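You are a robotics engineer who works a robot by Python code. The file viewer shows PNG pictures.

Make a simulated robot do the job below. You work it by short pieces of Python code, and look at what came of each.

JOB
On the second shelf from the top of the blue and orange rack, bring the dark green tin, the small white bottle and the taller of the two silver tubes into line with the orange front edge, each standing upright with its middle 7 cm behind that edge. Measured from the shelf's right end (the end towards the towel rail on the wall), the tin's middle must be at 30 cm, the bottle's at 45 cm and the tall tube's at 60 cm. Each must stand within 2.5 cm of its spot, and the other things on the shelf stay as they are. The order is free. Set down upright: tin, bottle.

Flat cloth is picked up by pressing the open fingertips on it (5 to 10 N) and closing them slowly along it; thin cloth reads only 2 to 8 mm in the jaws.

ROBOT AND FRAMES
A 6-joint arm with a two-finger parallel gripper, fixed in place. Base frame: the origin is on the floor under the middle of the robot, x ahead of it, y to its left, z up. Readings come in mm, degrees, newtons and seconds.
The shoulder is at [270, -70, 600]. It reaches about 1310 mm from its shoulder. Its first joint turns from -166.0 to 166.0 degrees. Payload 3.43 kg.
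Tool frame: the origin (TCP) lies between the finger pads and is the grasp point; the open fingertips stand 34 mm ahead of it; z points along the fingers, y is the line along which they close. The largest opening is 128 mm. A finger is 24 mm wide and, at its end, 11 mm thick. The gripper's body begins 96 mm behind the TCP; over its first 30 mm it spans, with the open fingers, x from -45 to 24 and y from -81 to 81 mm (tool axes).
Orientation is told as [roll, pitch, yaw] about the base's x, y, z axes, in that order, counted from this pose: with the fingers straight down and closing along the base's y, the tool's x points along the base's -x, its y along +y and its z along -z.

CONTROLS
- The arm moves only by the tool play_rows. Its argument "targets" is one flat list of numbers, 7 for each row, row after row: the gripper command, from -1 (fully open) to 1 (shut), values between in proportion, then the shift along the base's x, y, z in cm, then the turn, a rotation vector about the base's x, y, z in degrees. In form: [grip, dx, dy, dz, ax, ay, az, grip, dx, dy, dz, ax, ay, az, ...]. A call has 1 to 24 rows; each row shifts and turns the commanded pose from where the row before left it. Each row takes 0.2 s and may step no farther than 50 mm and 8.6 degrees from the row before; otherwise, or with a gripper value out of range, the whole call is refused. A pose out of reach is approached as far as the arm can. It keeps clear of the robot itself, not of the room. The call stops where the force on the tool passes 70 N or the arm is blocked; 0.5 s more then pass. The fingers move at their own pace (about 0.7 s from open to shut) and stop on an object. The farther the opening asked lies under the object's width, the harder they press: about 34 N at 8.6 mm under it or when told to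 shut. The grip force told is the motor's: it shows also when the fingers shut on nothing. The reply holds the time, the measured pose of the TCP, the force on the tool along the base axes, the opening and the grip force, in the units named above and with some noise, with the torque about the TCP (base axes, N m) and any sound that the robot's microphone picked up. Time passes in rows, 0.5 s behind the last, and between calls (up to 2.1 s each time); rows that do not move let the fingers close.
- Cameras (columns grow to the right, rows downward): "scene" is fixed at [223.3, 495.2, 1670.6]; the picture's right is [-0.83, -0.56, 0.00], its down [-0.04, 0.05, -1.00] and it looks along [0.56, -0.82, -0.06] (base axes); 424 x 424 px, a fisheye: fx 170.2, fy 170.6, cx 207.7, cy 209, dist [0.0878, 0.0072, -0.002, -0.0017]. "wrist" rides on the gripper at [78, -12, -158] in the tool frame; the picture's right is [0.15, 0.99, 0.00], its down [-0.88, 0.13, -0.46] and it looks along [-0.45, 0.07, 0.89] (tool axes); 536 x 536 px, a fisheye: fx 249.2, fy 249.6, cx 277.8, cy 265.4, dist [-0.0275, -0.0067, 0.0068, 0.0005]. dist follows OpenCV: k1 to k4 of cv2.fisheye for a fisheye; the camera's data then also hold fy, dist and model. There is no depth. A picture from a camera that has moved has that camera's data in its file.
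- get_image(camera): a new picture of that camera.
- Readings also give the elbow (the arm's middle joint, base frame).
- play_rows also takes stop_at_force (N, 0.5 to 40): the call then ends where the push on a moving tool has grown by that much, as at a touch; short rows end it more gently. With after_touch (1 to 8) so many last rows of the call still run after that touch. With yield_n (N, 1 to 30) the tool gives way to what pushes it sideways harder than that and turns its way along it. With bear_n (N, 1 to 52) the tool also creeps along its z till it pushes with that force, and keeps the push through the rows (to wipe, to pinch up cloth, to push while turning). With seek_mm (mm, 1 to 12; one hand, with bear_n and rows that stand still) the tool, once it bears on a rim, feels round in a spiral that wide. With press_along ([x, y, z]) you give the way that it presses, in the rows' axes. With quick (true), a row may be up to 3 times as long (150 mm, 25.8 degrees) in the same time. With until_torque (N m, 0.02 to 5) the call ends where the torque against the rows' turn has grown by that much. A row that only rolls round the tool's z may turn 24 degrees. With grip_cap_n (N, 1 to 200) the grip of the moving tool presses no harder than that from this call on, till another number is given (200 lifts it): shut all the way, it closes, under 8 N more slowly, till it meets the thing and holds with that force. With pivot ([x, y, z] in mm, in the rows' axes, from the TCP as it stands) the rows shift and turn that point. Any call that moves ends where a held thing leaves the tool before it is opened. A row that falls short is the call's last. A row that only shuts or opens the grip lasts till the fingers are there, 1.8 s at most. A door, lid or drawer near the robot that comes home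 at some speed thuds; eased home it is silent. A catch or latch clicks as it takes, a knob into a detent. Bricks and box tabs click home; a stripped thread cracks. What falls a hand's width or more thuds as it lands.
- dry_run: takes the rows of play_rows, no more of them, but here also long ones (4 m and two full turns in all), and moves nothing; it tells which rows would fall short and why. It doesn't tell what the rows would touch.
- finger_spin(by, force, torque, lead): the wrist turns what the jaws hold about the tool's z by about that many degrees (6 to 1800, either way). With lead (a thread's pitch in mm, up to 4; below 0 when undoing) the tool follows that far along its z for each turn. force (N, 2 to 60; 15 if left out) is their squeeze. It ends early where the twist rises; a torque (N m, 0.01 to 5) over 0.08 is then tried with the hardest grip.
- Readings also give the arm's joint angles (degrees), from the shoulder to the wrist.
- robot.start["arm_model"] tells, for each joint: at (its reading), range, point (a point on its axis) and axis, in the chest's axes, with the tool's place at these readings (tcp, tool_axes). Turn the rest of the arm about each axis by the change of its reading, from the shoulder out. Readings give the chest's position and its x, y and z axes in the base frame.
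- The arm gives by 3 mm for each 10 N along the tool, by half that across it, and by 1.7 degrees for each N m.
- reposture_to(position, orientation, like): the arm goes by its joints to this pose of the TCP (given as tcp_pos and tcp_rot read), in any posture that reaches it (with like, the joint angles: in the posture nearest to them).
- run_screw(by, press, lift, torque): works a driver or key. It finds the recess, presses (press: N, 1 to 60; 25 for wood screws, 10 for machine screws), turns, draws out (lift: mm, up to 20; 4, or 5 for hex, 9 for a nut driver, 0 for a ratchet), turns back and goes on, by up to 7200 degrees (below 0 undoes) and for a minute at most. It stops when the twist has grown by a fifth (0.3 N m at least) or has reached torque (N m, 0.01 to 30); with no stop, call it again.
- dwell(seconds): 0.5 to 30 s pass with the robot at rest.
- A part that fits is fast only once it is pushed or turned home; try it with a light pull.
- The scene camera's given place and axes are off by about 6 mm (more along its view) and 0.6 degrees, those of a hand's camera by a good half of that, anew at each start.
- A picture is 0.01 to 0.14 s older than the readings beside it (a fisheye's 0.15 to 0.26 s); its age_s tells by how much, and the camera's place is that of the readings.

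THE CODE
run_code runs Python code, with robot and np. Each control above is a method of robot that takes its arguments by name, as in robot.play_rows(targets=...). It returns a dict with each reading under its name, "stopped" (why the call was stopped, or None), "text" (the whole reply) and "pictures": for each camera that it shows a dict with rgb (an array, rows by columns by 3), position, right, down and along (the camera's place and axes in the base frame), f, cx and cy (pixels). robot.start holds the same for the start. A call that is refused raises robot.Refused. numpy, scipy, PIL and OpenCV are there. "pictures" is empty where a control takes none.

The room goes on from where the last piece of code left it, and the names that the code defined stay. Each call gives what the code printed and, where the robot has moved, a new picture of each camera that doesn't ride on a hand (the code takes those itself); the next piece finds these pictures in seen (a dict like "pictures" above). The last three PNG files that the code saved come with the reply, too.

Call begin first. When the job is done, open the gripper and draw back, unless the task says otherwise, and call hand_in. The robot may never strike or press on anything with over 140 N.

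Request:
begin()

```text
The code runs in /workdir/runs/start0.
time: 0.0
tcp_pos: [588.7, 161.5, 926.6]
tcp_rot: [-0.1, 0.0, -0.1]
force: [0.3, -0.7, -0.8]
torque: [-0.01, 0.02, 0.03]
opening: 127.9
grasp_force: 0.0
joint angles: [-36.3, -14.1, 0.0, 107.8, 0.0, 86.3, 36.3]
elbow: [196.4, -125.7, 1164.2]
chest position: [271.2, -0.9, 599.6]
chest axes: [[1.0, 0.0, -0.0012], [0.0, 1.0, 0.0004], [0.0012, -0.0004, 1.0]]
at 0 s; pictures: scene
```

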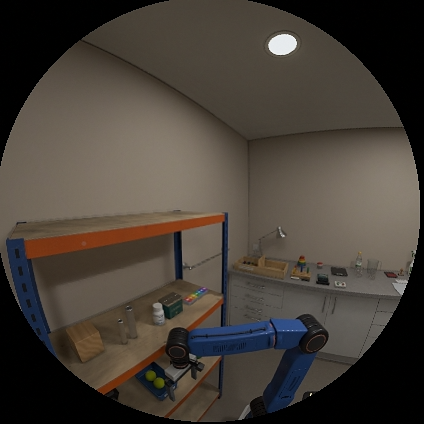

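```python
import pprint
s=robot.start
for k,v in s.items():
    if k!='pictures': print(k, v)
for k,p in s['pictures'].items():
    print(k,{a:b for a,b in p.items() if a!='rgb'})
from PIL import Image
im=Image.fromarray(s['pictures']['scene']['rgb'])
im.crop((0,190,260,424)).resize((1300,1170),Image.LANCZOS).save('a.png')
w=robot.get_image(camera='wrist')
print(w.keys())
p=w['pictures']['wrist']
print({a:b for a,b in p.items() if a!='rgb'})
Image.fromarray(p['rgb']).resize((1072,1072),Image.LANCZOS).save('b.png')
```

```text
stopped None
text time: 0.0
tcp_pos: [588.7, 161.5, 926.6]
tcp_rot: [-0.1, 0.0, -0.1]
force: [0.3, -0.7, -0.8]
torque: [-0.01, 0.02, 0.03]
opening: 127.9
grasp_force: 0.0
joint angles: [-36.3, -14.1, 0.0, 107.8, 0.0, 86.3, 36.3]
elbow: [196.4, -125.7, 1164.2]
chest position: [271.2, -0.9, 599.6]
chest axes: [[1.0, 0.0, -0.0012], [0.0, 1.0, 0.0004], [0.0012, -0.0004, 1.0]]
time 0.0
tcp_pos [588.7, 161.5, 926.6]
tcp_rot [-0.1, 0.0, -0.1]
force [0.3, -0.7, -0.8]
torque [-0.01, 0.02, 0.03]
opening 127.9
grasp_force 0.0
joint angles [-36.3, -14.1, 0.0, 107.8, 0.0, 86.3, 36.3]
elbow [196.4, -125.7, 1164.2]
chest position [271.2, -0.9, 599.6]
chest axes [[1.0, 0.0, -0.0012], [0.0, 1.0, 0.0004], [0.0012, -0.0004, 1.0]]
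arm_model {'at': [-36.27, -14.1, 0.0, 107.76, -0.03, 86.3, 36.28], 'range': [[-164.0, 164.0], [-84.0, 118.0], [0.0, 0.0], [2.0, 147.0], [-164.0, 164.0], [-115.0, 115.0], [-172.0, 172.0]], 'point': [[-0.5, -69.8, -163.4], [-0.7, -69.7, 1.6], [-34.7, -94.4, 168.1], [-78.7, -126.2, 567.6], [49.1, -32.4, 602.5], [315.9, 163.4, 581.6], [316.0, 163.4, 511.6]], 'axis': [[0.0012, -0.0004, -1.0], [-0.5916, 0.8062, -0.0011], [0.0, 0.0, 0.0], [-0.5916, 0.8062, -0.0011], [0.8046, 0.5904, -0.0632], [-0.5917, 0.8062, -0.0015], [0.002, -0.0004, -1.0]], 'slides': [False, False, False, False, False, False, False], 'tcp': [316.4, 163.3, 330.6], 'tool_axes': [[-1.0, 0.0, -0.002], [0.0, 1.0, -0.0004], [0.002, -0.0004, -1.0]]}
scene {'position': array([ 223.3,  495.2, 1670.6]), 'right': array([-0.8255, -0.5644,  0.    ]), 'down': array([-0.0359,  0.0525, -0.998 ]), 'along': array([ 0.5633, -0.8238, -0.0636]), 'f': 170.2, 'cx': 207.7, 'cy': 209.0, 'fy': 170.6, 'dist': array([ 0.0878,  0.0072, -0.002 , -0.0017]), 'model': 'fisheye', 'age_s': 0.177}
wrist {'position': array([ 511.1,  152.6, 1084.8]), 'right': array([-1.451e-01,  9.894e-01, -1.000e-04]), 'down': array([0.8806, 0.1291, 0.4558]), 'along': array([ 0.451 ,  0.0661, -0.8901]), 'f': 249.2, 'cx': 277.8, 'cy': 265.4, 'fy': 249.6, 'dist': array([-0.0275, -0.0067,  0.0068,  0.0005]), 'model': 'fisheye', 'age_s': 0.243}
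dict_keys(['stopped', 'text', 'taken', 'pictures'])
{'position': array([ 511.1,  152.6, 1084.8]), 'right': array([-1.451e-01,  9.894e-01, -1.000e-04]), 'down': array([0.8806, 0.1291, 0.4558]), 'along': array([ 0.451 ,  0.0661, -0.8901]), 'f': 249.2, 'cx': 277.8, 'cy': 265.4, 'fy': 249.6, 'dist': array([-0.0275, -0.0067,  0.0068,  0.0005]), 'model': 'fisheye', 'age_s': 0.243}
at 0 s; pictures: a.png, b.png
```

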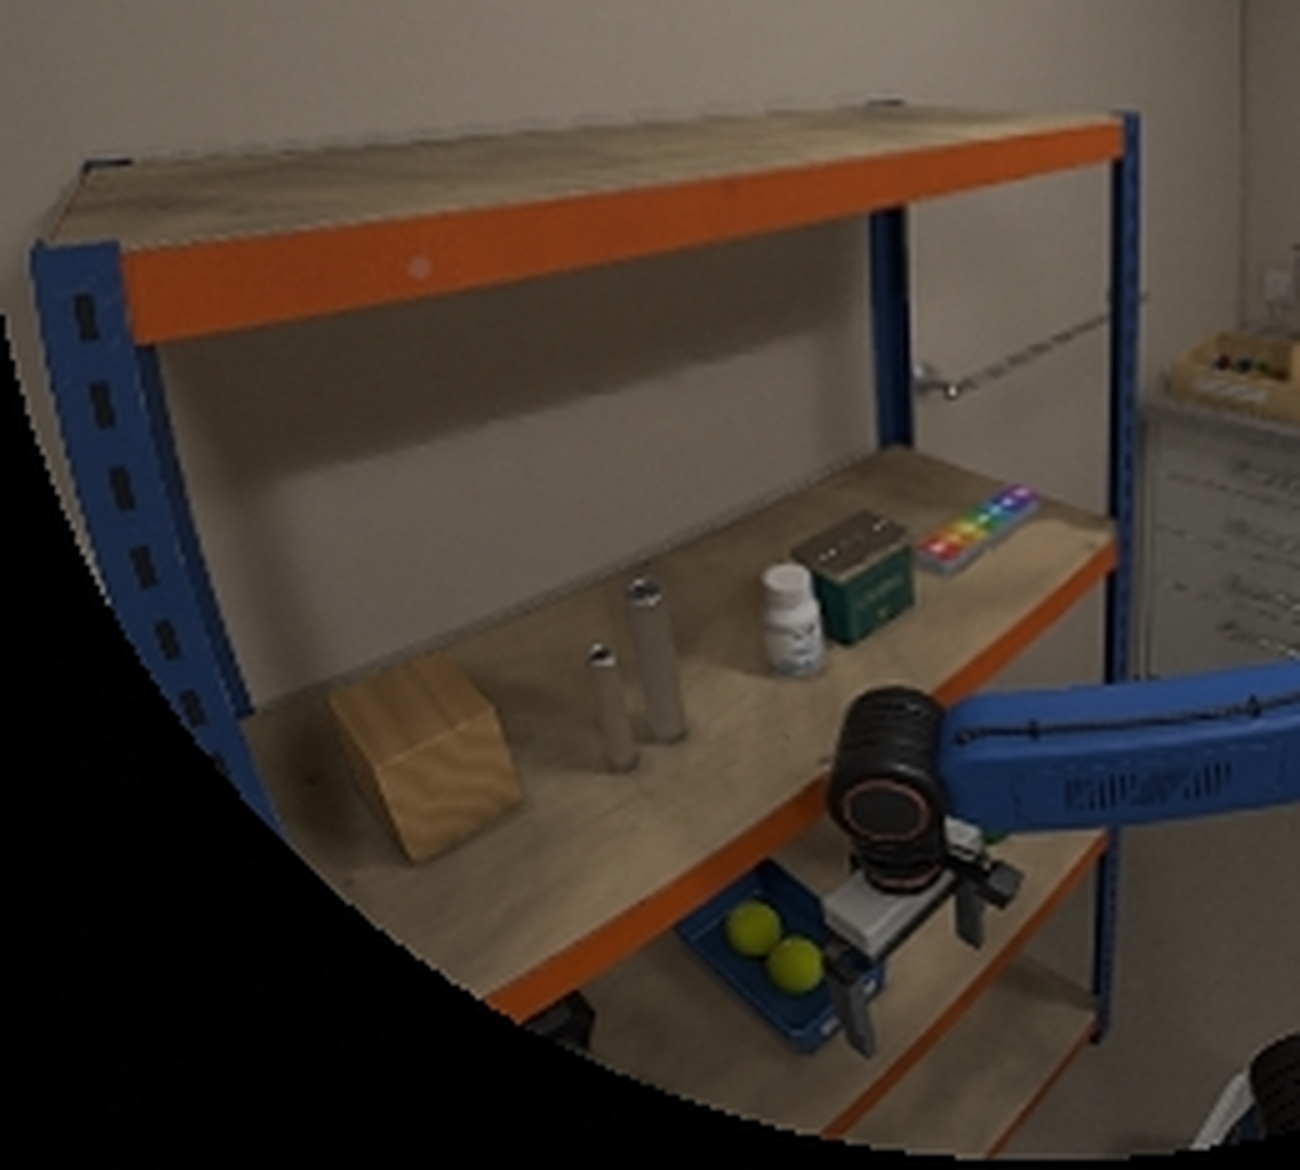

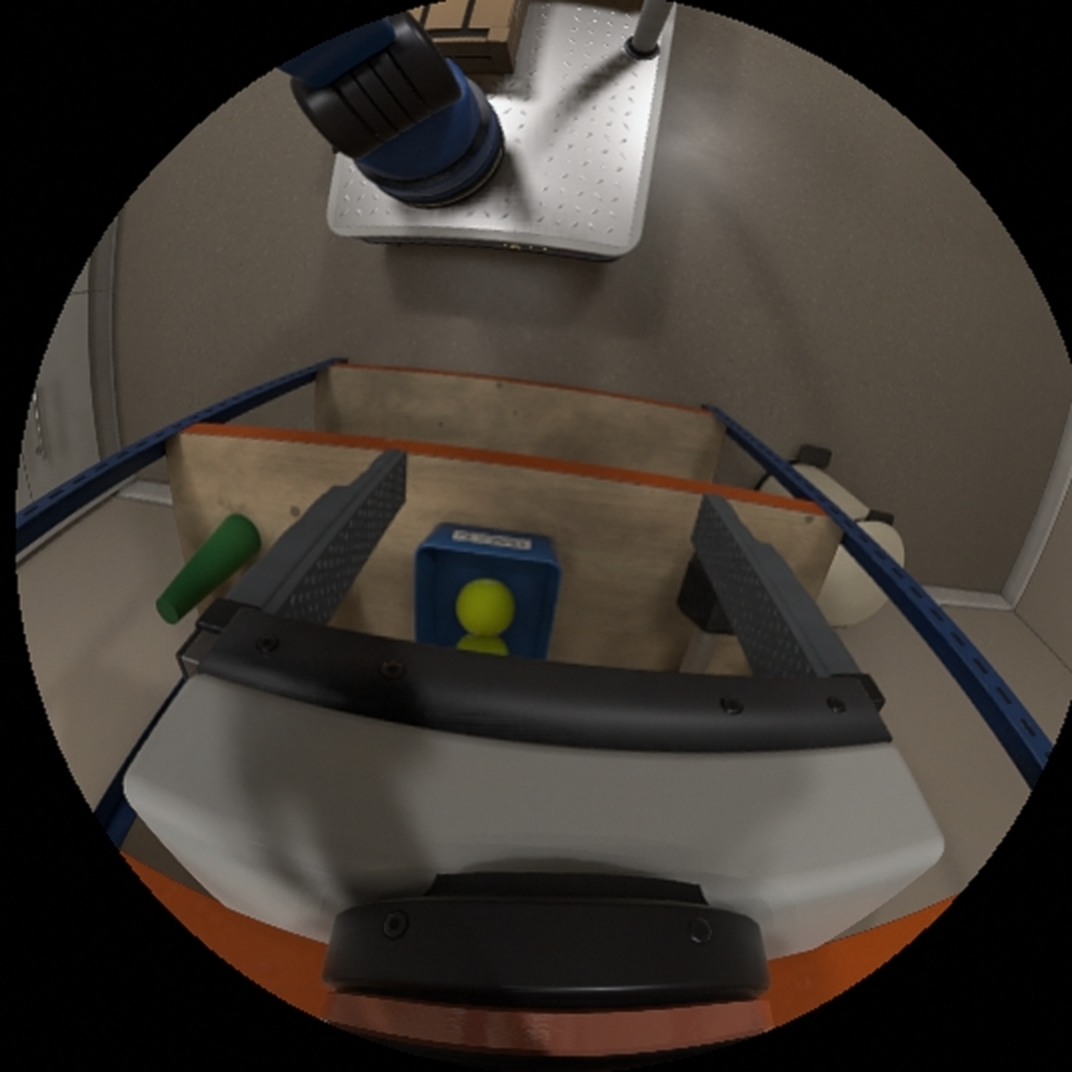

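```python
import cv2
from scipy.spatial.transform import Rotation as Rot
np.set_printoptions(precision=1,suppress=True)
def ray(p,u,v):
    x=(u-p['cx'])/p['f']; y=(v-p['cy'])/p['fy']
    td=np.hypot(x,y); k=p['dist']; t=td
    for i in range(30):
        f=t*(1+k[0]*t**2+k[1]*t**4+k[2]*t**6+k[3]*t**8)-td
        d=1+3*k[0]*t**2+5*k[1]*t**4+7*k[2]*t**6+9*k[3]*t**8
        t-=f/d
    s=np.sin(t)/td if td>1e-9 else 1
    d=x*s*np.array(p['right'])+y*s*np.array(p['down'])+np.cos(t)*np.array(p['along'])
    return d/np.linalg.norm(d)
def proj(p,P):
    P=np.asarray(P,float)
    d=P-np.array(p['position'])
    x=d@np.array(p['right']);y=d@np.array(p['down']);z=d@np.array(p['along'])
    r=np.hypot(x,y);t=np.arctan2(r,z);k=p['dist']
    td=t*(1+k[0]*t**2+k[1]*t**4+k[2]*t**6+k[3]*t**8)
    return np.stack([p['cx']+p['f']*td*x/r,p['cy']+p['fy']*td*y/r],-1)
def hit(p,u,v,ax,val):
    d=ray(p,u,v);o=np.array(p['position'])
    return o+d*(val-o[ax])/d[ax]
def tri(obs):
    A=np.zeros((3,3));b=np.zeros(3)
    for p,u,v in obs:
        d=ray(p,u,v);M=np.eye(3)-np.outer(d,d);A+=M;b+=M@np.array(p['position'])
    X=np.linalg.solve(A,b)
    return X,[np.round(proj(p,X)-[u,v],1) for p,u,v in obs]
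S0=s['pictures']['scene'];W0=p
def sa(x,y): return (x+.5)/5-.5,190+(y+.5)/5-.5
def wb(x,y): return (x+.5)/2-.5,(y+.5)/2-.5
print('shelf3 right front',tri([(S0,*sa(1104,835)),(W0,*wb(180,432))]))
print('shelf4 right front',tri([(S0,*sa(1097,1012)),(W0,*wb(328,366))]))
print('ball',tri([(S0,*sa(796,965)),(W0,*wb(485,607))]))
for x in (700,720,740,760,780):
    print(x,[hit(S0,*sa(*q),0,x) for q in [(1117,537),(490,998),(1122,122),(125,255),(1122,157),(137,343)]])
```

```text
shelf3 right front (array([ 672.9, -300.5,  589.3]), [array([-1.6, -1.8]), array([ 2. , -6.4])])
shelf4 right front (array([ 761.4, -491.4, -282.6]), [array([-0.3,  0.3]), array([-0.6, -0.2])])
ball (array([812.9, 128.3, 659.6]), [array([-0.5, -2. ]), array([ 3. , -4.8])])
700 [array([ 700. , -377.5, 1037.9]), array([ 700. ,  449. , 1049.8]), array([ 700. , -369.8, 1578.9]), array([ 700. ,  510.1, 1584.9]), array([ 700. , -370.5, 1537.9]), array([ 700. ,  510.9, 1544.8])]
720 [array([ 720. , -414.1, 1011.4]), array([ 720. ,  447.1, 1023.8]), array([ 720. , -406.1, 1575. ]), array([ 720. ,  510.7, 1581.3]), array([ 720. , -406.9, 1532.3]), array([ 720. ,  511.5, 1539.5])]
740 [array([ 740. , -450.7,  984.8]), array([740. , 445.2, 997.7]), array([ 740. , -442.4, 1571.2]), array([ 740. ,  511.3, 1577.7]), array([ 740. , -443.2, 1526.7]), array([ 740. ,  512.2, 1534.2])]
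760 [array([ 760. , -487.3,  958.3]), array([760. , 443.2, 971.7]), array([ 760. , -478.7, 1567.3]), array([ 760. ,  511.9, 1574.1]), array([ 760. , -479.5, 1521.2]), array([ 760. ,  512.8, 1528.9])]
780 [array([ 780. , -523.9,  931.8]), array([780. , 441.3, 945.6]), array([ 780. , -515. , 1563.5]), array([ 780. ,  512.6, 1570.5]), array([ 780. , -515.8, 1515.6]), array([ 780. ,  513.5, 1523.6])]
at 0 s; pictures: none, as the robot has not moved
```

```python
am=s['arm_model']
CP=np.array(s['chest position']);CA=np.array(s['chest axes']).T
def fk(q):
    T=np.eye(4);pts=[]
    for i in range(7):
        a=np.array(am['axis'][i]);pt=np.array(am['point'][i])
        pts.append((T@np.r_[pt,1])[:3])
        if np.linalg.norm(a)<.5: continue
        R=Rot.from_rotvec(a/np.linalg.norm(a)*np.radians(q[i]-am['at'][i])).as_matrix()
        M=np.eye(4);M[:3,:3]=R;M[:3,3]=pt-R@pt
        T=T@M
    tcp=(T@np.r_[am['tcp'],1])[:3];R=T[:3,:3]@np.array(am['tool_axes']).T
    return CP+CA@tcp,CA@R,[CP+CA@x for x in pts]
R0=np.diag([-1.,1,-1])
def rpy2R(r): return Rot.from_euler('xyz',r,degrees=True).as_matrix()@R0
def R2rpy(R): return Rot.from_matrix(R@R0.T).as_euler('xyz',degrees=True)
from scipy.optimize import least_squares
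idx=[0,1,3,4,5,6]
def ik(P,R,q0):
    lo=np.array(am['range'])[idx,0];hi=np.array(am['range'])[idx,1]
    def f(x):
        q=np.zeros(7);q[idx]=x
        p,r,_=fk(q)
        return np.r_[p-P,300*Rot.from_matrix(r@R.T).as_rotvec()]
    r=least_squares(f,np.clip(np.array(q0,float)[idx],lo+.01,hi-.01),bounds=(lo,hi))
    q=np.zeros(7);q[idx]=r.x
    return q,np.linalg.norm(r.fun)
def toolR(down,yaw=0,camtop=True):
    a=np.radians(down)
    z=np.array([np.cos(a),0,-np.sin(a)]);x=np.array([np.sin(a),0,np.cos(a)])*(1 if camtop else -1)
    R=np.c_[x,np.cross(z,x),z]
    return Rot.from_euler('z',yaw,degrees=True).as_matrix()@R
q0=s['joint angles']
print(fk(q0))
for camtop in (True,False):
  for P,dn in [((600,100,1200),20),((620,-100,1200),20),((620,100,1150),45),((790,-150,1050),30),((790,150,1050),30),((880,150,1050),30),((880,-100,1050),30),((790,-150,1050),45)]:
    R=toolR(dn,0,camtop)
    q,e=ik(np.array(P),R,[-20,-14,0,107,0,40,-140 if camtop else 20])
    print(camtop,P,dn,q,round(e,1),fk(q)[2][3],fk(q)[2][5])
print([hit(W0,*wb(*q),2,z) for z in (960,1000,1030) for q in [(122,855),(950,900)]])
```

```text
(array([587.7, 162.4, 929.5]), array([[-1., -0., -0.],
       [-0.,  1.,  0.],
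       [ 0.,  0., -1.]]), [array([270.5, -70.6, 436.2]), array([270.5, -70.6, 601.2]), array([236.7, -95.4, 767.7]), array([ 193.2, -127.4, 1167.2]), array([ 321. ,  -33.5, 1201.9]), array([ 587.7,  162.4, 1180.5]), array([ 587.6,  162.5, 1110.5])])
True (600, 100, 1200) 20 [ -61.2  -31.7    0.   106.1  -61.3   69.9 -116. ] 0.0 [ 143.8 -301.  1111.6] [ 364.2  100.  1285.9]
True (620, -100, 1200) 20 [  -1.9  -39.3    0.   108.9   -8.5   40.5 -172. ] 26.3 [ -57.2  -81.5 1072.5] [ 384.1  -66.8 1284.2]
True (620, 100, 1150) 45 [ -44.7  -25.8    0.    98.   -31.1   74.8 -136. ] 0.0 [ 122.4 -217.3 1136.1] [ 442.6  100.  1327.5]
True (790, -150, 1050) 30 [   4.2  -23.1    0.   115.5   -9.    27.  -172. ] 48.2 [  87.9  -57.1 1145.3] [ 575.6  -93.1 1169.6]
True (790, 150, 1050) 30 [ -36.1  -16.1    0.   109.9  -48.5   43.  -120.4] 0.0 [ 177.3 -138.6 1163.6] [ 572.7  150.  1175.6]
True (880, 150, 1050) 30 [ -29.3   -8.5    0.   103.5  -44.5   37.2 -126.2] 0.0 [ 235.9  -90.1 1173.9] [ 662.7  150.  1175.6]
True (880, -100, 1050) 30 [   0.5  -14.3    0.   108.9   -7.9   25.2 -172. ] 22.9 [ 172.8  -69.8 1166.9] [ 662.4  -73.8 1172.5]
True (790, -150, 1050) 45 [   2.9  -18.7    0.   106.5   -8.5   46.6 -172. ] 55.2 [ 129.5  -63.4 1157.7] [ 614.4  -88.  1221. ]
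False (600, 100, 1200) 20 [-61.2 -31.7   0.  106.1 -61.3  69.9  64. ] 0.0 [ 143.9 -301.1 1111.6] [ 364.1  100.  1285.9]
False (620, -100, 1200) 20 [ 14.5 -38.9   0.  108.6  20.3  42.7 -20.3] 0.0 [ -43.6   10.8 1074.8] [ 384.1 -100.  1285.8]
False (620, 100, 1150) 45 [-44.7 -25.8   0.   98.  -31.1  74.8  44. ] 0.0 [ 122.4 -217.3 1136.1] [ 442.5  100.  1327.5]
False (790, -150, 1050) 30 [ 14.7 -22.4   0.  114.4  25.1  31.3 -29.3] 0.0 [  99.8  -25.7 1147.5] [ 572.6 -150.  1175.5]
False (790, 150, 1050) 30 [-36.1 -16.1   0.  109.9 -48.5  43.   59.6] 0.0 [ 177.3 -138.6 1163.6] [ 572.6  150.  1175.5]
False (880, 150, 1050) 30 [-29.4  -8.5   0.  103.5 -44.6  37.2  53.8] 0.0 [ 235.9  -90.1 1173.9] [ 662.6  150.  1175.5]
False (880, -100, 1050) 30 [  4.3 -14.2   0.  108.4   8.5  26.   -9.8] 0.0 [ 174.4  -63.4 1167.2] [ 662.6 -100.  1175.5]
False (790, -150, 1050) 45 [ 13.1 -18.    0.  105.2  12.2  49.1 -17.4] 0.0 [ 140.1  -40.3 1159.5] [ 612.5 -150.  1227.5]
[array([1187.8, -385.7,  960. ]), array([1228.1,  997.1,  960. ]), array([ 970.9, -213.1, 1000. ]), array([ 998.3,  726.4, 1000. ]), array([ 808.3,  -83.8, 1030. ]), array([ 825.9,  523.4, 1030. ])]
at 0 s; pictures: none, as the robot has not moved
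```

```python
last=dict(s)
grip=-1
def cur():
    return np.array(last['tcp_pos'],float),rpy2R(last['tcp_rot'])
def rows_to(P,R=None,g=None,step=30,astep=6,P0=None,Rs=None):
    p0,r0=cur()
    if P0 is not None: p0=P0
    if Rs is not None: r0=Rs
    if R is None: rv=np.zeros(3)
    else: rv=Rot.from_matrix(R@r0.T).as_rotvec(degrees=True)
    d=np.array(P,float)-p0
    n=int(max(1,np.ceil(np.linalg.norm(d)/step),np.ceil(np.linalg.norm(rv)/astep)))
    g=grip if g is None else g
    return [[g,*(d/n/10),*(rv/n)] for i in range(n)]
def show(r):
    print({k:r.get(k) for k in ('time','tcp_pos','tcp_rot','force','torque','opening','grasp_force','joint angles','stopped')})
    for l in r['text'].split('\n'):
        if not any(l.startswith(k) for k in ('time','tcp_','force:','torque','opening','grasp_force','joint a','elbow','chest')): print('  >',l)
def play(rows,quiet=False,**kw):
    global last
    for i in range(0,len(rows),24):
        r=robot.play_rows(targets=[float(x) for row in rows[i:i+24] for x in row],**kw)
        last=r
        if r['stopped']: break
    if not quiet or r['stopped']: show(r)
    return r
def move(P,R=None,g=None,step=30,astep=6,**kw):
    return play(rows_to(P,R,g,step,astep),**kw)
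pics={}
def shot(name,cam='wrist',save=True,gain=1.4,sc=2):
    robot.dwell(seconds=0.5)
    p=robot.get_image(camera=cam)['pictures'][cam];pics[name]=p
    if save:
        a=np.clip(p['rgb'].astype(float)*gain,0,255).astype(np.uint8)
        Image.fromarray(a).resize((a.shape[1]*sc,a.shape[0]*sc),Image.LANCZOS).save(name+'.png')
    return p
move([570,140,1050],toolR(65,0,False))
move([620,100,1220],toolR(45,0,False))
shot('w1')
```

```text
{'time': 2.1, 'tcp_pos': [569.3, 141.1, 1051.2], 'tcp_rot': [0.2, -25.0, -0.1], 'force': [0.8, -0.4, 0.0], 'torque': [-0.02, -0.04, 0.0], 'opening': 127.9, 'grasp_force': 0.0, 'joint angles': [-47.9, -23.3, 0.0, 102.3, -18.4, 83.8, 47.1], 'stopped': None}
  > joints allow a turn about the tool's z of: [120.0, -220.0]
{'time': 4.2, 'tcp_pos': [618.9, 98.8, 1221.2], 'tcp_rot': [-0.1, -45.1, 0.3], 'force': [0.0, -0.5, 0.1], 'torque': [0.01, 0.0, 0.05], 'opening': 127.9, 'grasp_force': 0.0, 'joint angles': [-45.2, -22.4, 0.0, 86.5, -30.5, 81.9, 39.9], 'stopped': None}
  > joints allow a turn about the tool's z of: [130.0, -210.0]
at 5 s; pictures: scene, w1.png
```

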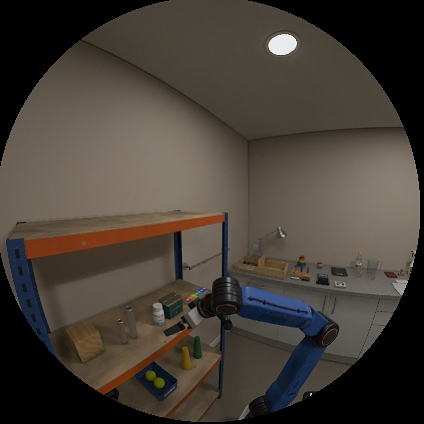

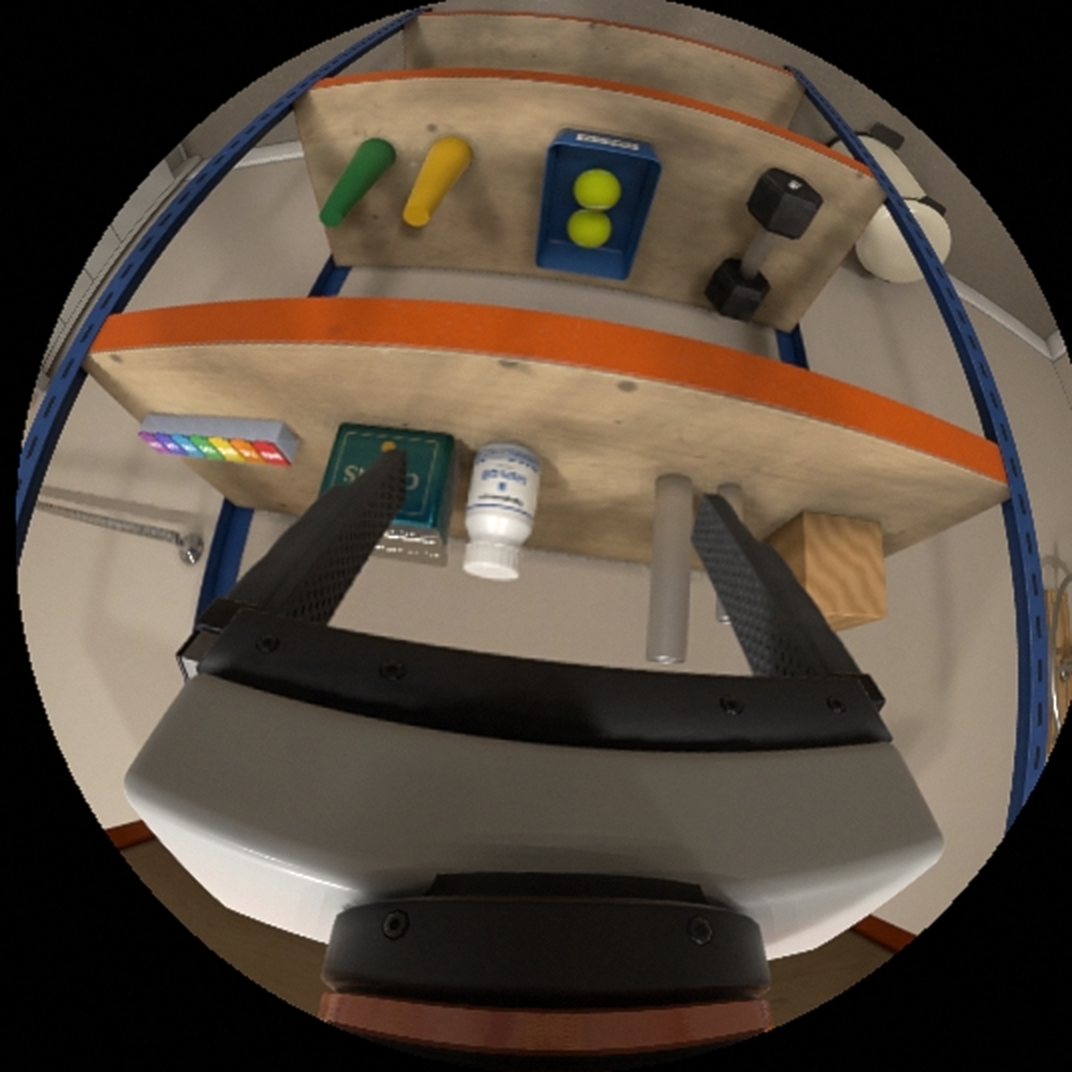

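```python
W1=pics['w1']
for n,a,b in [('edge right top',(1117,537),(90,352)),('edge right bottom',(1116,570),(108,317)),('bottle top',(787,575),(492,571)),('tall top',(644,590),(666,658)),('tall base',(665,733),(674,483)),('short base',(622,764),(729,489)),('tin front left base',(845,645),(453,434)),('tin front right base',(914,607),(340,424)),('block',(415,862),(880,521)),('block',(522,802),(804,513)),('back right',(897,446),(235,503))]:
    print(n,tri([(S0,*sa(*a)),(W1,*wb(*b))]))
print('ball',tri([(W1,*wb(597,190)),(W0,*wb(485,607))]))
print('sh3',tri([(W1,*wb(310,89)),(W0,*wb(180,432))]))
print('sh3',tri([(W1,*wb(878,180)),(W0,*wb(824,515))]))
print('sh2 L',tri([(W1,*wb(1003,447)),(W0,*wb(950,900))]))
```

```text
edge right top (array([ 637.2, -238.1, 1132. ]), [array([-2.2,  0.4]), array([-6.6, -2.2])])
edge right bottom (array([ 606.8, -186.3, 1129.9]), [array([-1.9,  0.4]), array([-6.5, -2.2])])
bottle top (array([ 784.4,   76.7, 1201.5]), [array([ 0.2, -0.7]), array([ 1.8, -1.5])])
tall top (array([ 800.8,  209.1, 1245.7]), [array([ 0.3, -1. ]), array([ 2.1, -2.1])])
tall base (array([ 805.4,  213.6, 1099.8]), [array([-0. , -2.1]), array([ 3.4, -4.4])])
short base (array([ 800.1,  261.4, 1099.2]), [array([-0.1, -2.2]), array([ 3.2, -4.3])])
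tin front left base (array([ 760.3,   36.7, 1112.5]), [array([ 0.2, -1. ]), array([ 2.4, -2.4])])
tin front right base (array([ 735.5,  -36.9, 1127. ]), [array([ 0.4, -1. ]), array([ 3.2, -2.3])])
block (array([ 809.5,  442.6, 1099.3]), [array([-0.3, -1.9]), array([ 1.8, -2.7])])
block (array([ 813.7,  347.2, 1102.6]), [array([-0.2, -2.3]), array([ 2.8, -3.9])])
back right (array([ 998.5, -286.9, 1120.1]), [array([-0.1,  0.1]), array([-0.3,  0.1])])
ball (array([855. , 122.6, 625.5]), [array([-0.6, -1. ]), array([0.8, 1.3])])
sh3 (array([ 693. , -306.6,  594.9]), [array([-0. , -1.3]), array([-0.2,  1.7])])
sh3 (array([754.5, 634.5, 420.3]), [array([ 0.1, -0.1]), array([-0.1,  0.1])])
sh2 L (array([ 668.3,  403.5, 1078.2]), [array([-26.6, -11.1]), array([45.3, -3.7])])
at 5 s; pictures: none, as the robot has not moved
```

```python
for n,P in [('w2',[570,260,1270]),('w3',[570,60,1270]),('w4',[560,-120,1270])]:
    R=toolR(60,0,False)
    q,e=ik(np.array(P),R,last['joint angles']);print(q,e,fk(q)[2][3])
    move(P,R)
    shot(n)
```

```text
[-62.2  -4.9   0.   60.5 -27.6 107.2  49.9] 3.3157821079553767e-13 [ 268.7  -73.9 1175.3]
{'time': 6.3, 'tcp_pos': [570.6, 261.6, 1269.2], 'tcp_rot': [-0.2, -30.1, -0.1], 'force': [-1.0, -0.3, 0.3], 'torque': [0.05, 0.03, -0.03], 'opening': 127.9, 'grasp_force': 0.0, 'joint angles': [-62.7, -4.6, 0.0, 60.1, -28.1, 107.5, 50.1], 'stopped': None}
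  > joints allow a turn about the tool's z of: [120.0, -220.0]
[-36.9 -19.    0.   71.8 -17.9 101.8  29.2] 2.6989725785373516e-13 [ 155.4 -156.9 1157. ]
{'time': 8.6, 'tcp_pos': [570.2, 60.4, 1270.2], 'tcp_rot': [0.1, -29.6, 0.2], 'force': [-1.5, 0.2, 0.0], 'torque': [0.03, 0.0, -0.02], 'opening': 127.9, 'grasp_force': 0.0, 'joint angles': [-36.8, -18.6, 0.0, 71.0, -17.6, 102.4, 29.0], 'stopped': None}
  > joints allow a turn about the tool's z of: [140.0, -200.0]
[ 16.8 -22.8   0.   73.9   8.4  99.8 -13.2] 1.4351945228550515e-13 [  98.1  -18.6 1146.3]
{'time': 11.0, 'tcp_pos': [558.6, -118.8, 1269.1], 'tcp_rot': [0.0, -30.1, 0.0], 'force': [-0.5, 0.5, 0.3], 'torque': [0.01, 0.02, -0.01], 'opening': 127.9, 'grasp_force': 0.0, 'joint angles': [16.8, -22.9, 0.0, 73.7, 8.4, 99.9, -13.2], 'stopped': None}
  > joints allow a turn about the tool's z of: [180.0, -160.0]
at 12 s; pictures: scene, w2.png, w3.png, w4.png
```

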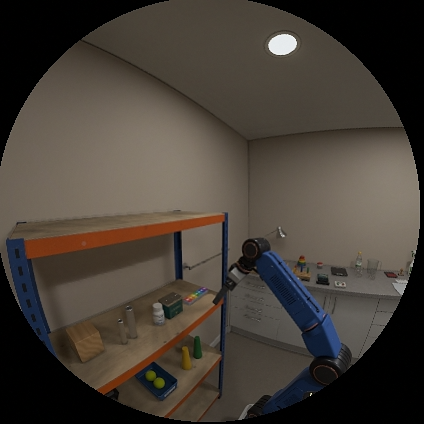

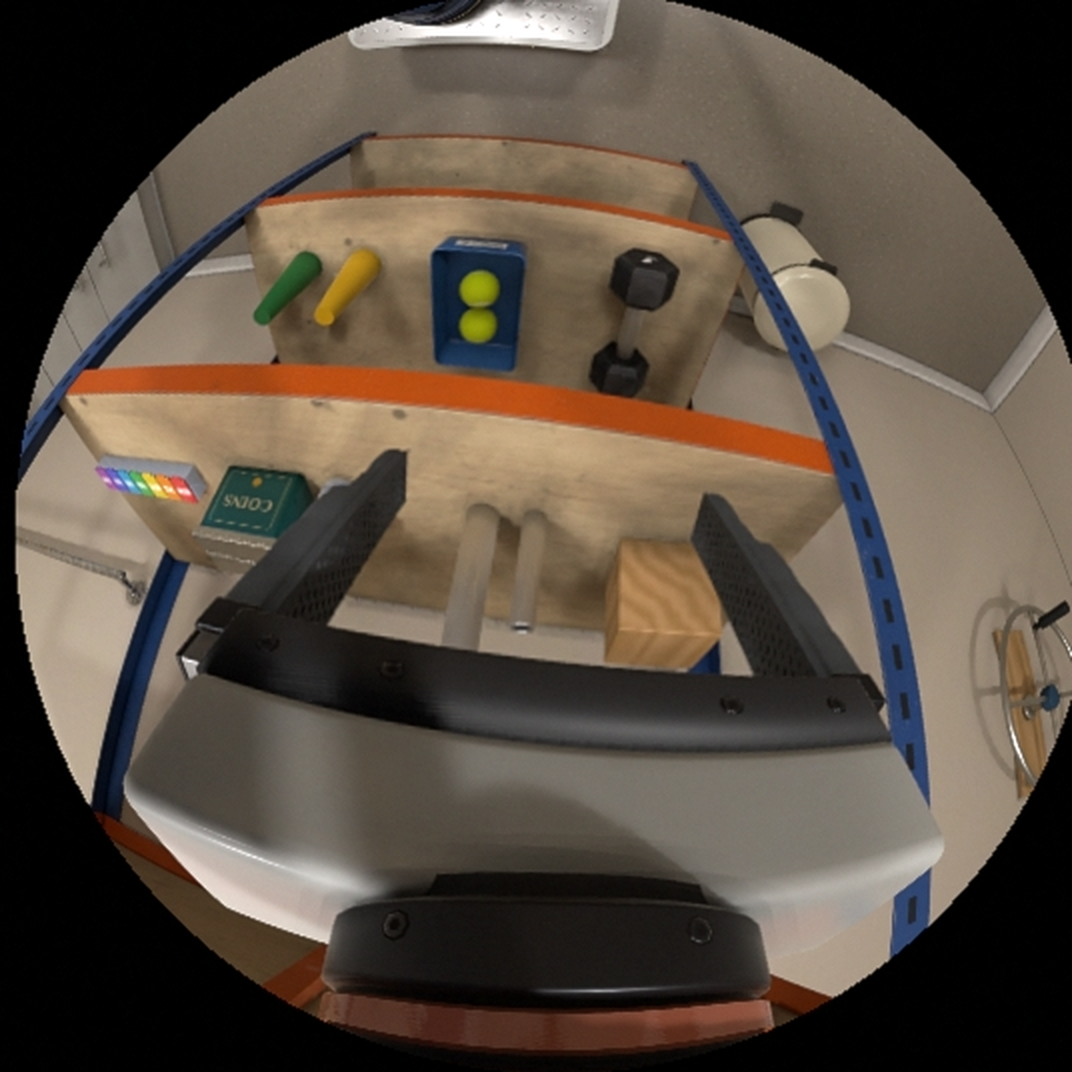

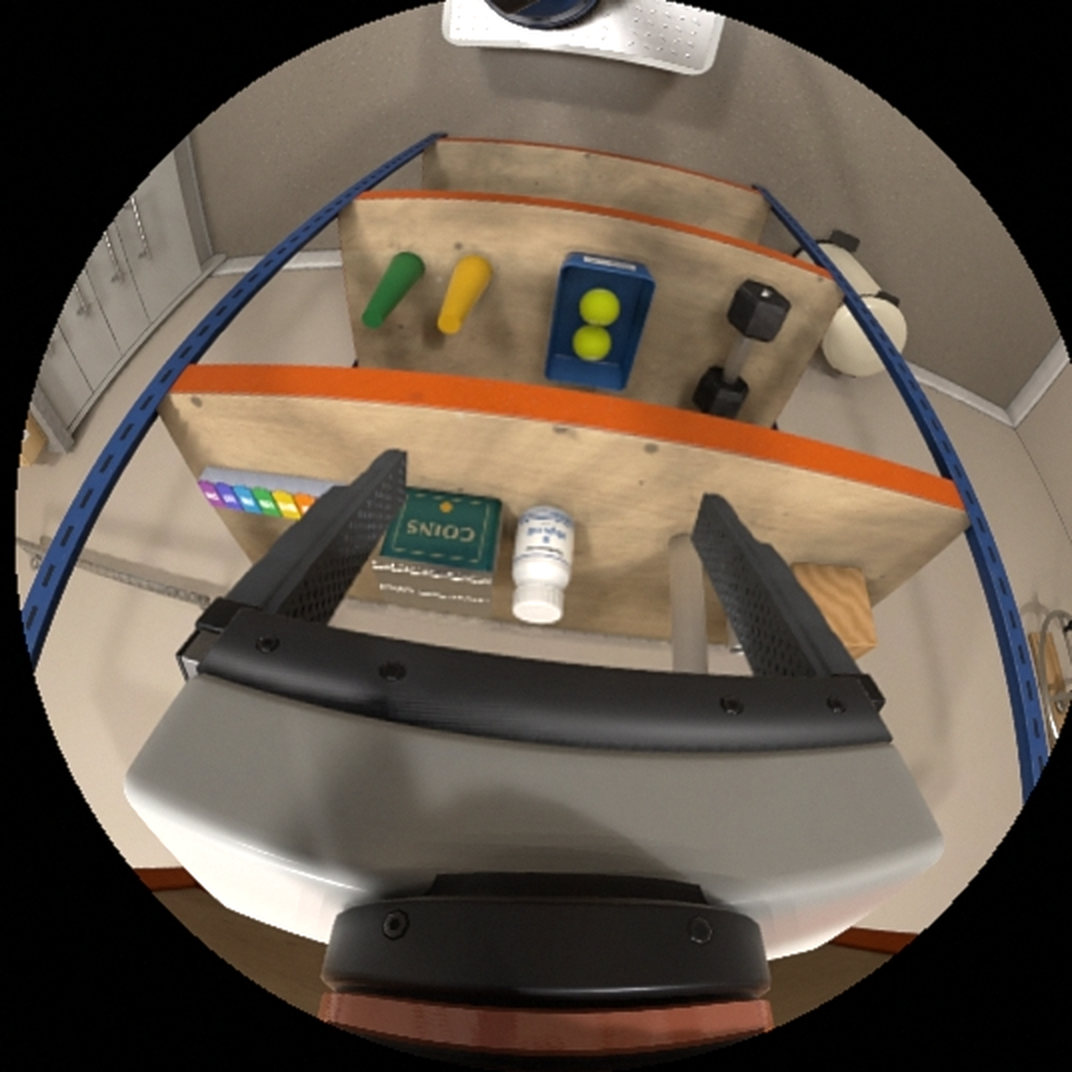

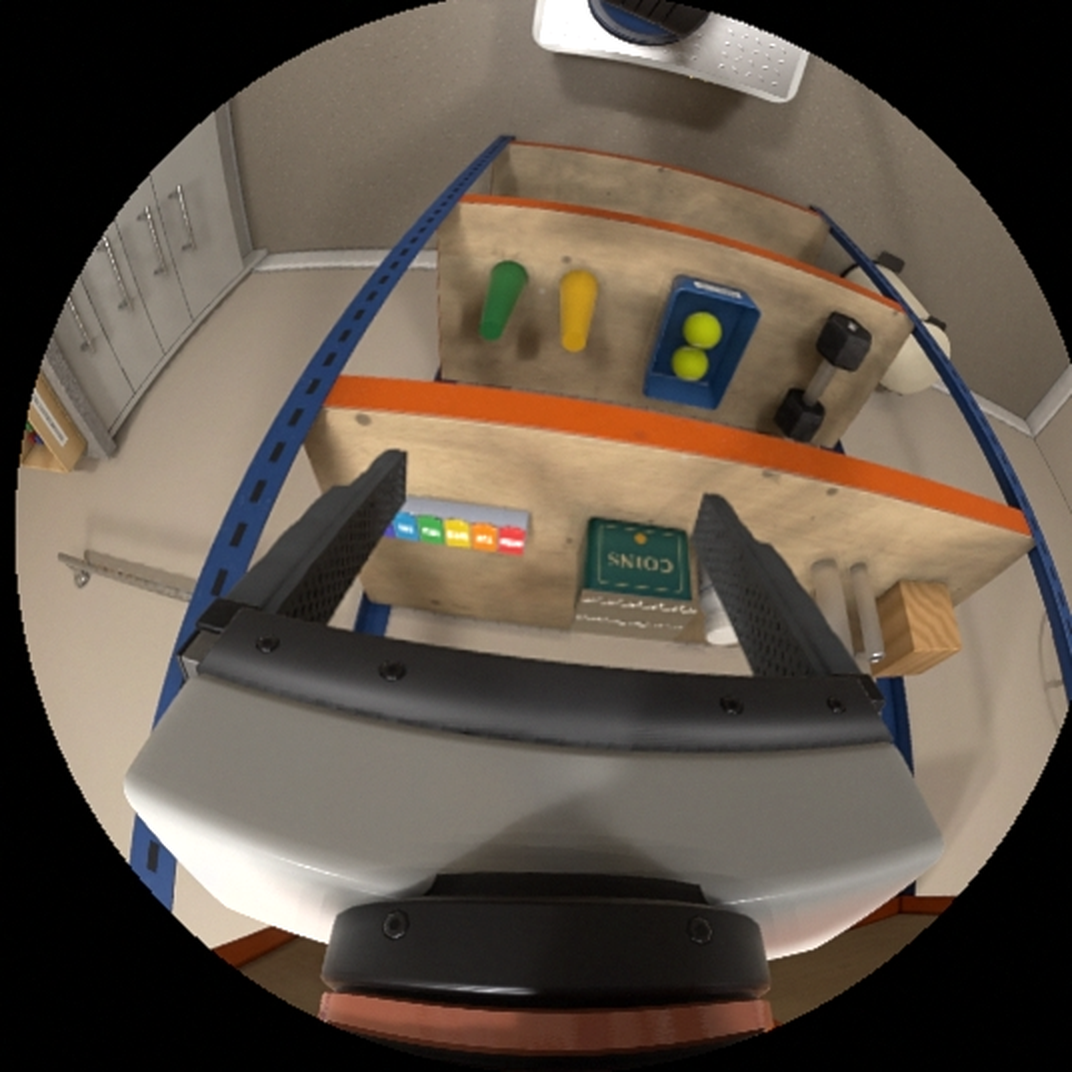

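```python
pics['w0']=W0
F={
'knotR':dict(w1=(115,358),w2=(83,402),w3=(196,402),w4=(363,419)),
'knotM':dict(w1=(627,386),w2=(399,413),w3=(651,449),w4=(832,491)),
'knotN':dict(w1=(508,364),w2=(319,403),w3=(561,430),w4=(771,475)),
'edgeRtop':dict(w1=(90,352),w2=(67,395),w3=(170,391),w4=(325,405)),
'edgeRbot':dict(w1=(108,317),w2=(84,370),w3=(187,365),w4=(339,376)),
'edgeLtop':dict(w1=(1005,484),w2=(834,473),w3=(964,511),w4=(1029,535)),
'edgeLbot':dict(w1=(998,445),w2=(826,443),w3=(954,483),w4=(1021,511)),
'ball1':dict(w0=(485,607),w1=(597,190),w2=(479,289),w3=(598,307),w4=(702,330)),
'ball2':dict(w1=(589,228),w2=(478,325),w3=(591,343),w4=(689,363)),
'tindot':dict(w1=(389,446),w2=(258,482),w3=(446,507),w4=(641,538)),
'tinFLbase':dict(w1=(453,434),w2=(303,474),w3=(500,499),w4=(686,530)),
'tinFRbase':dict(w1=(340,424),w2=(232,466),w4=(591,517)),
'tinFLtop':dict(w3=(493,572),w4=(692,600),w1=(445,531)),
'tinFRtop':dict(w2=(200,526),w3=(379,557),w4=(583,589)),
'tinBLtop':dict(w3=(488,612),w4=(686,640),w1=(447,565)),
'bottletop':dict(w1=(492,571),w3=(537,610)),
'knot3':dict(w0=(295,512),w1=(432,128),w2=(348,242),w3=(458,246),w4=(567,259)),
'blockFR':dict(w1=(804,513),w2=(621,539),w4=(899,580)),
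'blockFL':dict(w1=(880,521),w3=(863,568),w4=(947,584)),
'shorttop':dict(w2=(521,628),w4=(875,657)),
}
for n,o in F.items():
    X,r=tri([(pics[k],*wb(*v)) for k,v in o.items()]);print(n,X,np.array(r).tolist())
```

```text
knotR [ 702.8 -273.  1096.6] [[0.6, -0.1], [-0.3, -0.2], [-0.2, -0.2], [-0.0, 0.5]]
knotM [ 700.1  142.7 1098.5] [[0.1, 0.1], [-0.1, 0.8], [0.1, -1.0], [-0.1, 0.2]]
knotN [ 695.    70.8 1099.1] [[1.4, 0.2], [-0.9, 0.5], [0.5, -0.5], [-0.7, -0.2]]
edgeRtop [ 693.7 -308.1 1093.1] [[0.5, -0.6], [-0.3, -0.4], [-0.1, 0.4], [0.0, 0.7]]
edgeRbot [ 693.1 -310.4 1054.4] [[0.6, -0.8], [-0.7, 0.6], [0.2, 0.0], [-0.1, -0.1]]
edgeLtop [ 691.7  515.7 1095.7] [[-0.3, -0.6], [-0.1, 1.2], [-0.1, -1.0], [0.4, 0.4]]
edgeLbot [ 691.3  519.5 1056.3] [[-0.3, 0.4], [0.2, 0.3], [0.0, -0.9], [0.1, 0.3]]
ball1 [849.4 122.9 636.8] [[0.6, 2.3], [-0.4, -0.6], [0.0, -0.2], [0.3, -0.8], [-0.4, 0.0]]
ball2 [925.9 123.8 638.4] [[-0.2, -0.1], [0.0, 0.3], [0.2, -0.6], [-0.0, 0.3]]
tindot [ 793.2  -19.7 1116.2] [[0.4, 0.1], [-0.3, 0.2], [0.2, -0.5], [-0.3, 0.2]]
tinFLbase [ 795.    27.5 1098.7] [[-0.1, -0.0], [-0.1, 0.2], [0.3, -0.3], [-0.1, 0.2]]
tinFRbase [ 797.   -67.4 1097.7] [[1.2, -0.6], [-0.7, 0.2], [-0.2, 0.2]]
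tinFLtop [ 802.4   32.6 1172.1] [[0.9, 0.6], [0.2, 1.2], [-1.2, -2.1]]
tinFRtop [ 798.7  -70.4 1173.3] [[0.1, 0.3], [-0.3, -0.6], [0.2, 0.3]]
tinBLtop [ 830.7   34.3 1196.2] [[2.2, 0.1], [-0.7, -1.1], [-1.7, 1.3]]
bottletop [ 811.    72.7 1197.7] [[-0.4, -0.2], [0.3, 0.2]]
knot3 [ 782.  -122.9  600.1] [[0.2, 2.1], [-0.0, -0.6], [-0.1, -0.3], [0.1, -0.8], [-0.2, 0.3]]
blockFR [ 828.8  349.5 1103.1] [[-0.4, -0.7], [0.1, 0.2], [0.3, 0.4]]
blockFL [ 824.7  451.6 1100.5] [[0.4, 0.8], [-0.1, -0.3], [-0.3, -0.3]]
shorttop [ 815.4  261.4 1213.1] [[-0.0, 0.0], [-0.0, -0.0]]
at 12 s; pictures: none, as the robot has not moved
```

```python
from PIL import ImageDraw
def ortho(p,z,x0=640,x1=1120,y0=-420,y1=620,res=0.8,gain=1.5,grid=50,marks=()):
    xs=np.arange(x1,x0,-res);ys=np.arange(y1,y0,-res)
    Y,X=np.meshgrid(ys,xs)
    uv=proj(p,np.stack([X,Y,np.full_like(X,z)],-1)).astype(np.float32)
    a=cv2.remap(p['rgb'],uv[...,0],uv[...,1],cv2.INTER_CUBIC)
    im=Image.fromarray(np.clip(a*float(gain),0,255).astype(np.uint8));d=ImageDraw.Draw(im,'RGBA')
    for y in range(int(np.ceil(y0/grid)*grid),int(y1),grid):
        u=(y1-y)/res;d.line([(u,0),(u,im.size[1])],fill=(0,255,255,70));d.text((u+2,2),str(y),fill=(255,255,0))
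    for x in range(int(np.ceil(x0/grid)*grid),int(x1),grid):
        v=(x1-x)/res;d.line([(0,v),(im.size[0],v)],fill=(0,255,255,70));d.text((2,v+2),str(x),fill=(255,255,0))
    for (x,y,r) in marks:
        u=(y1-y)/res;v=(x1-x)/res;d.ellipse([u-r/res,v-r/res,u+r/res,v+r/res],outline=(255,0,0,255))
    return im
def stack(ims,name,horiz=False):
    if horiz:
        o=Image.new('RGB',(sum(i.size[0] for i in ims),max(i.size[1] for i in ims)));x=0
        for i in ims:o.paste(i,(x,0));x+=i.size[0]
    else:
        o=Image.new('RGB',(max(i.size[0] for i in ims),sum(i.size[1] for i in ims)));y=0
        for i in ims:o.paste(i,(0,y));y+=i.size[1]
    o.save(name)
stack([ortho(pics[k],1097) for k in ('w1','w2')],'a.png')
stack([ortho(pics[k],1097) for k in ('w3','w4')],'b.png')
```

```text
at 12 s; pictures: a.png, b.png
```

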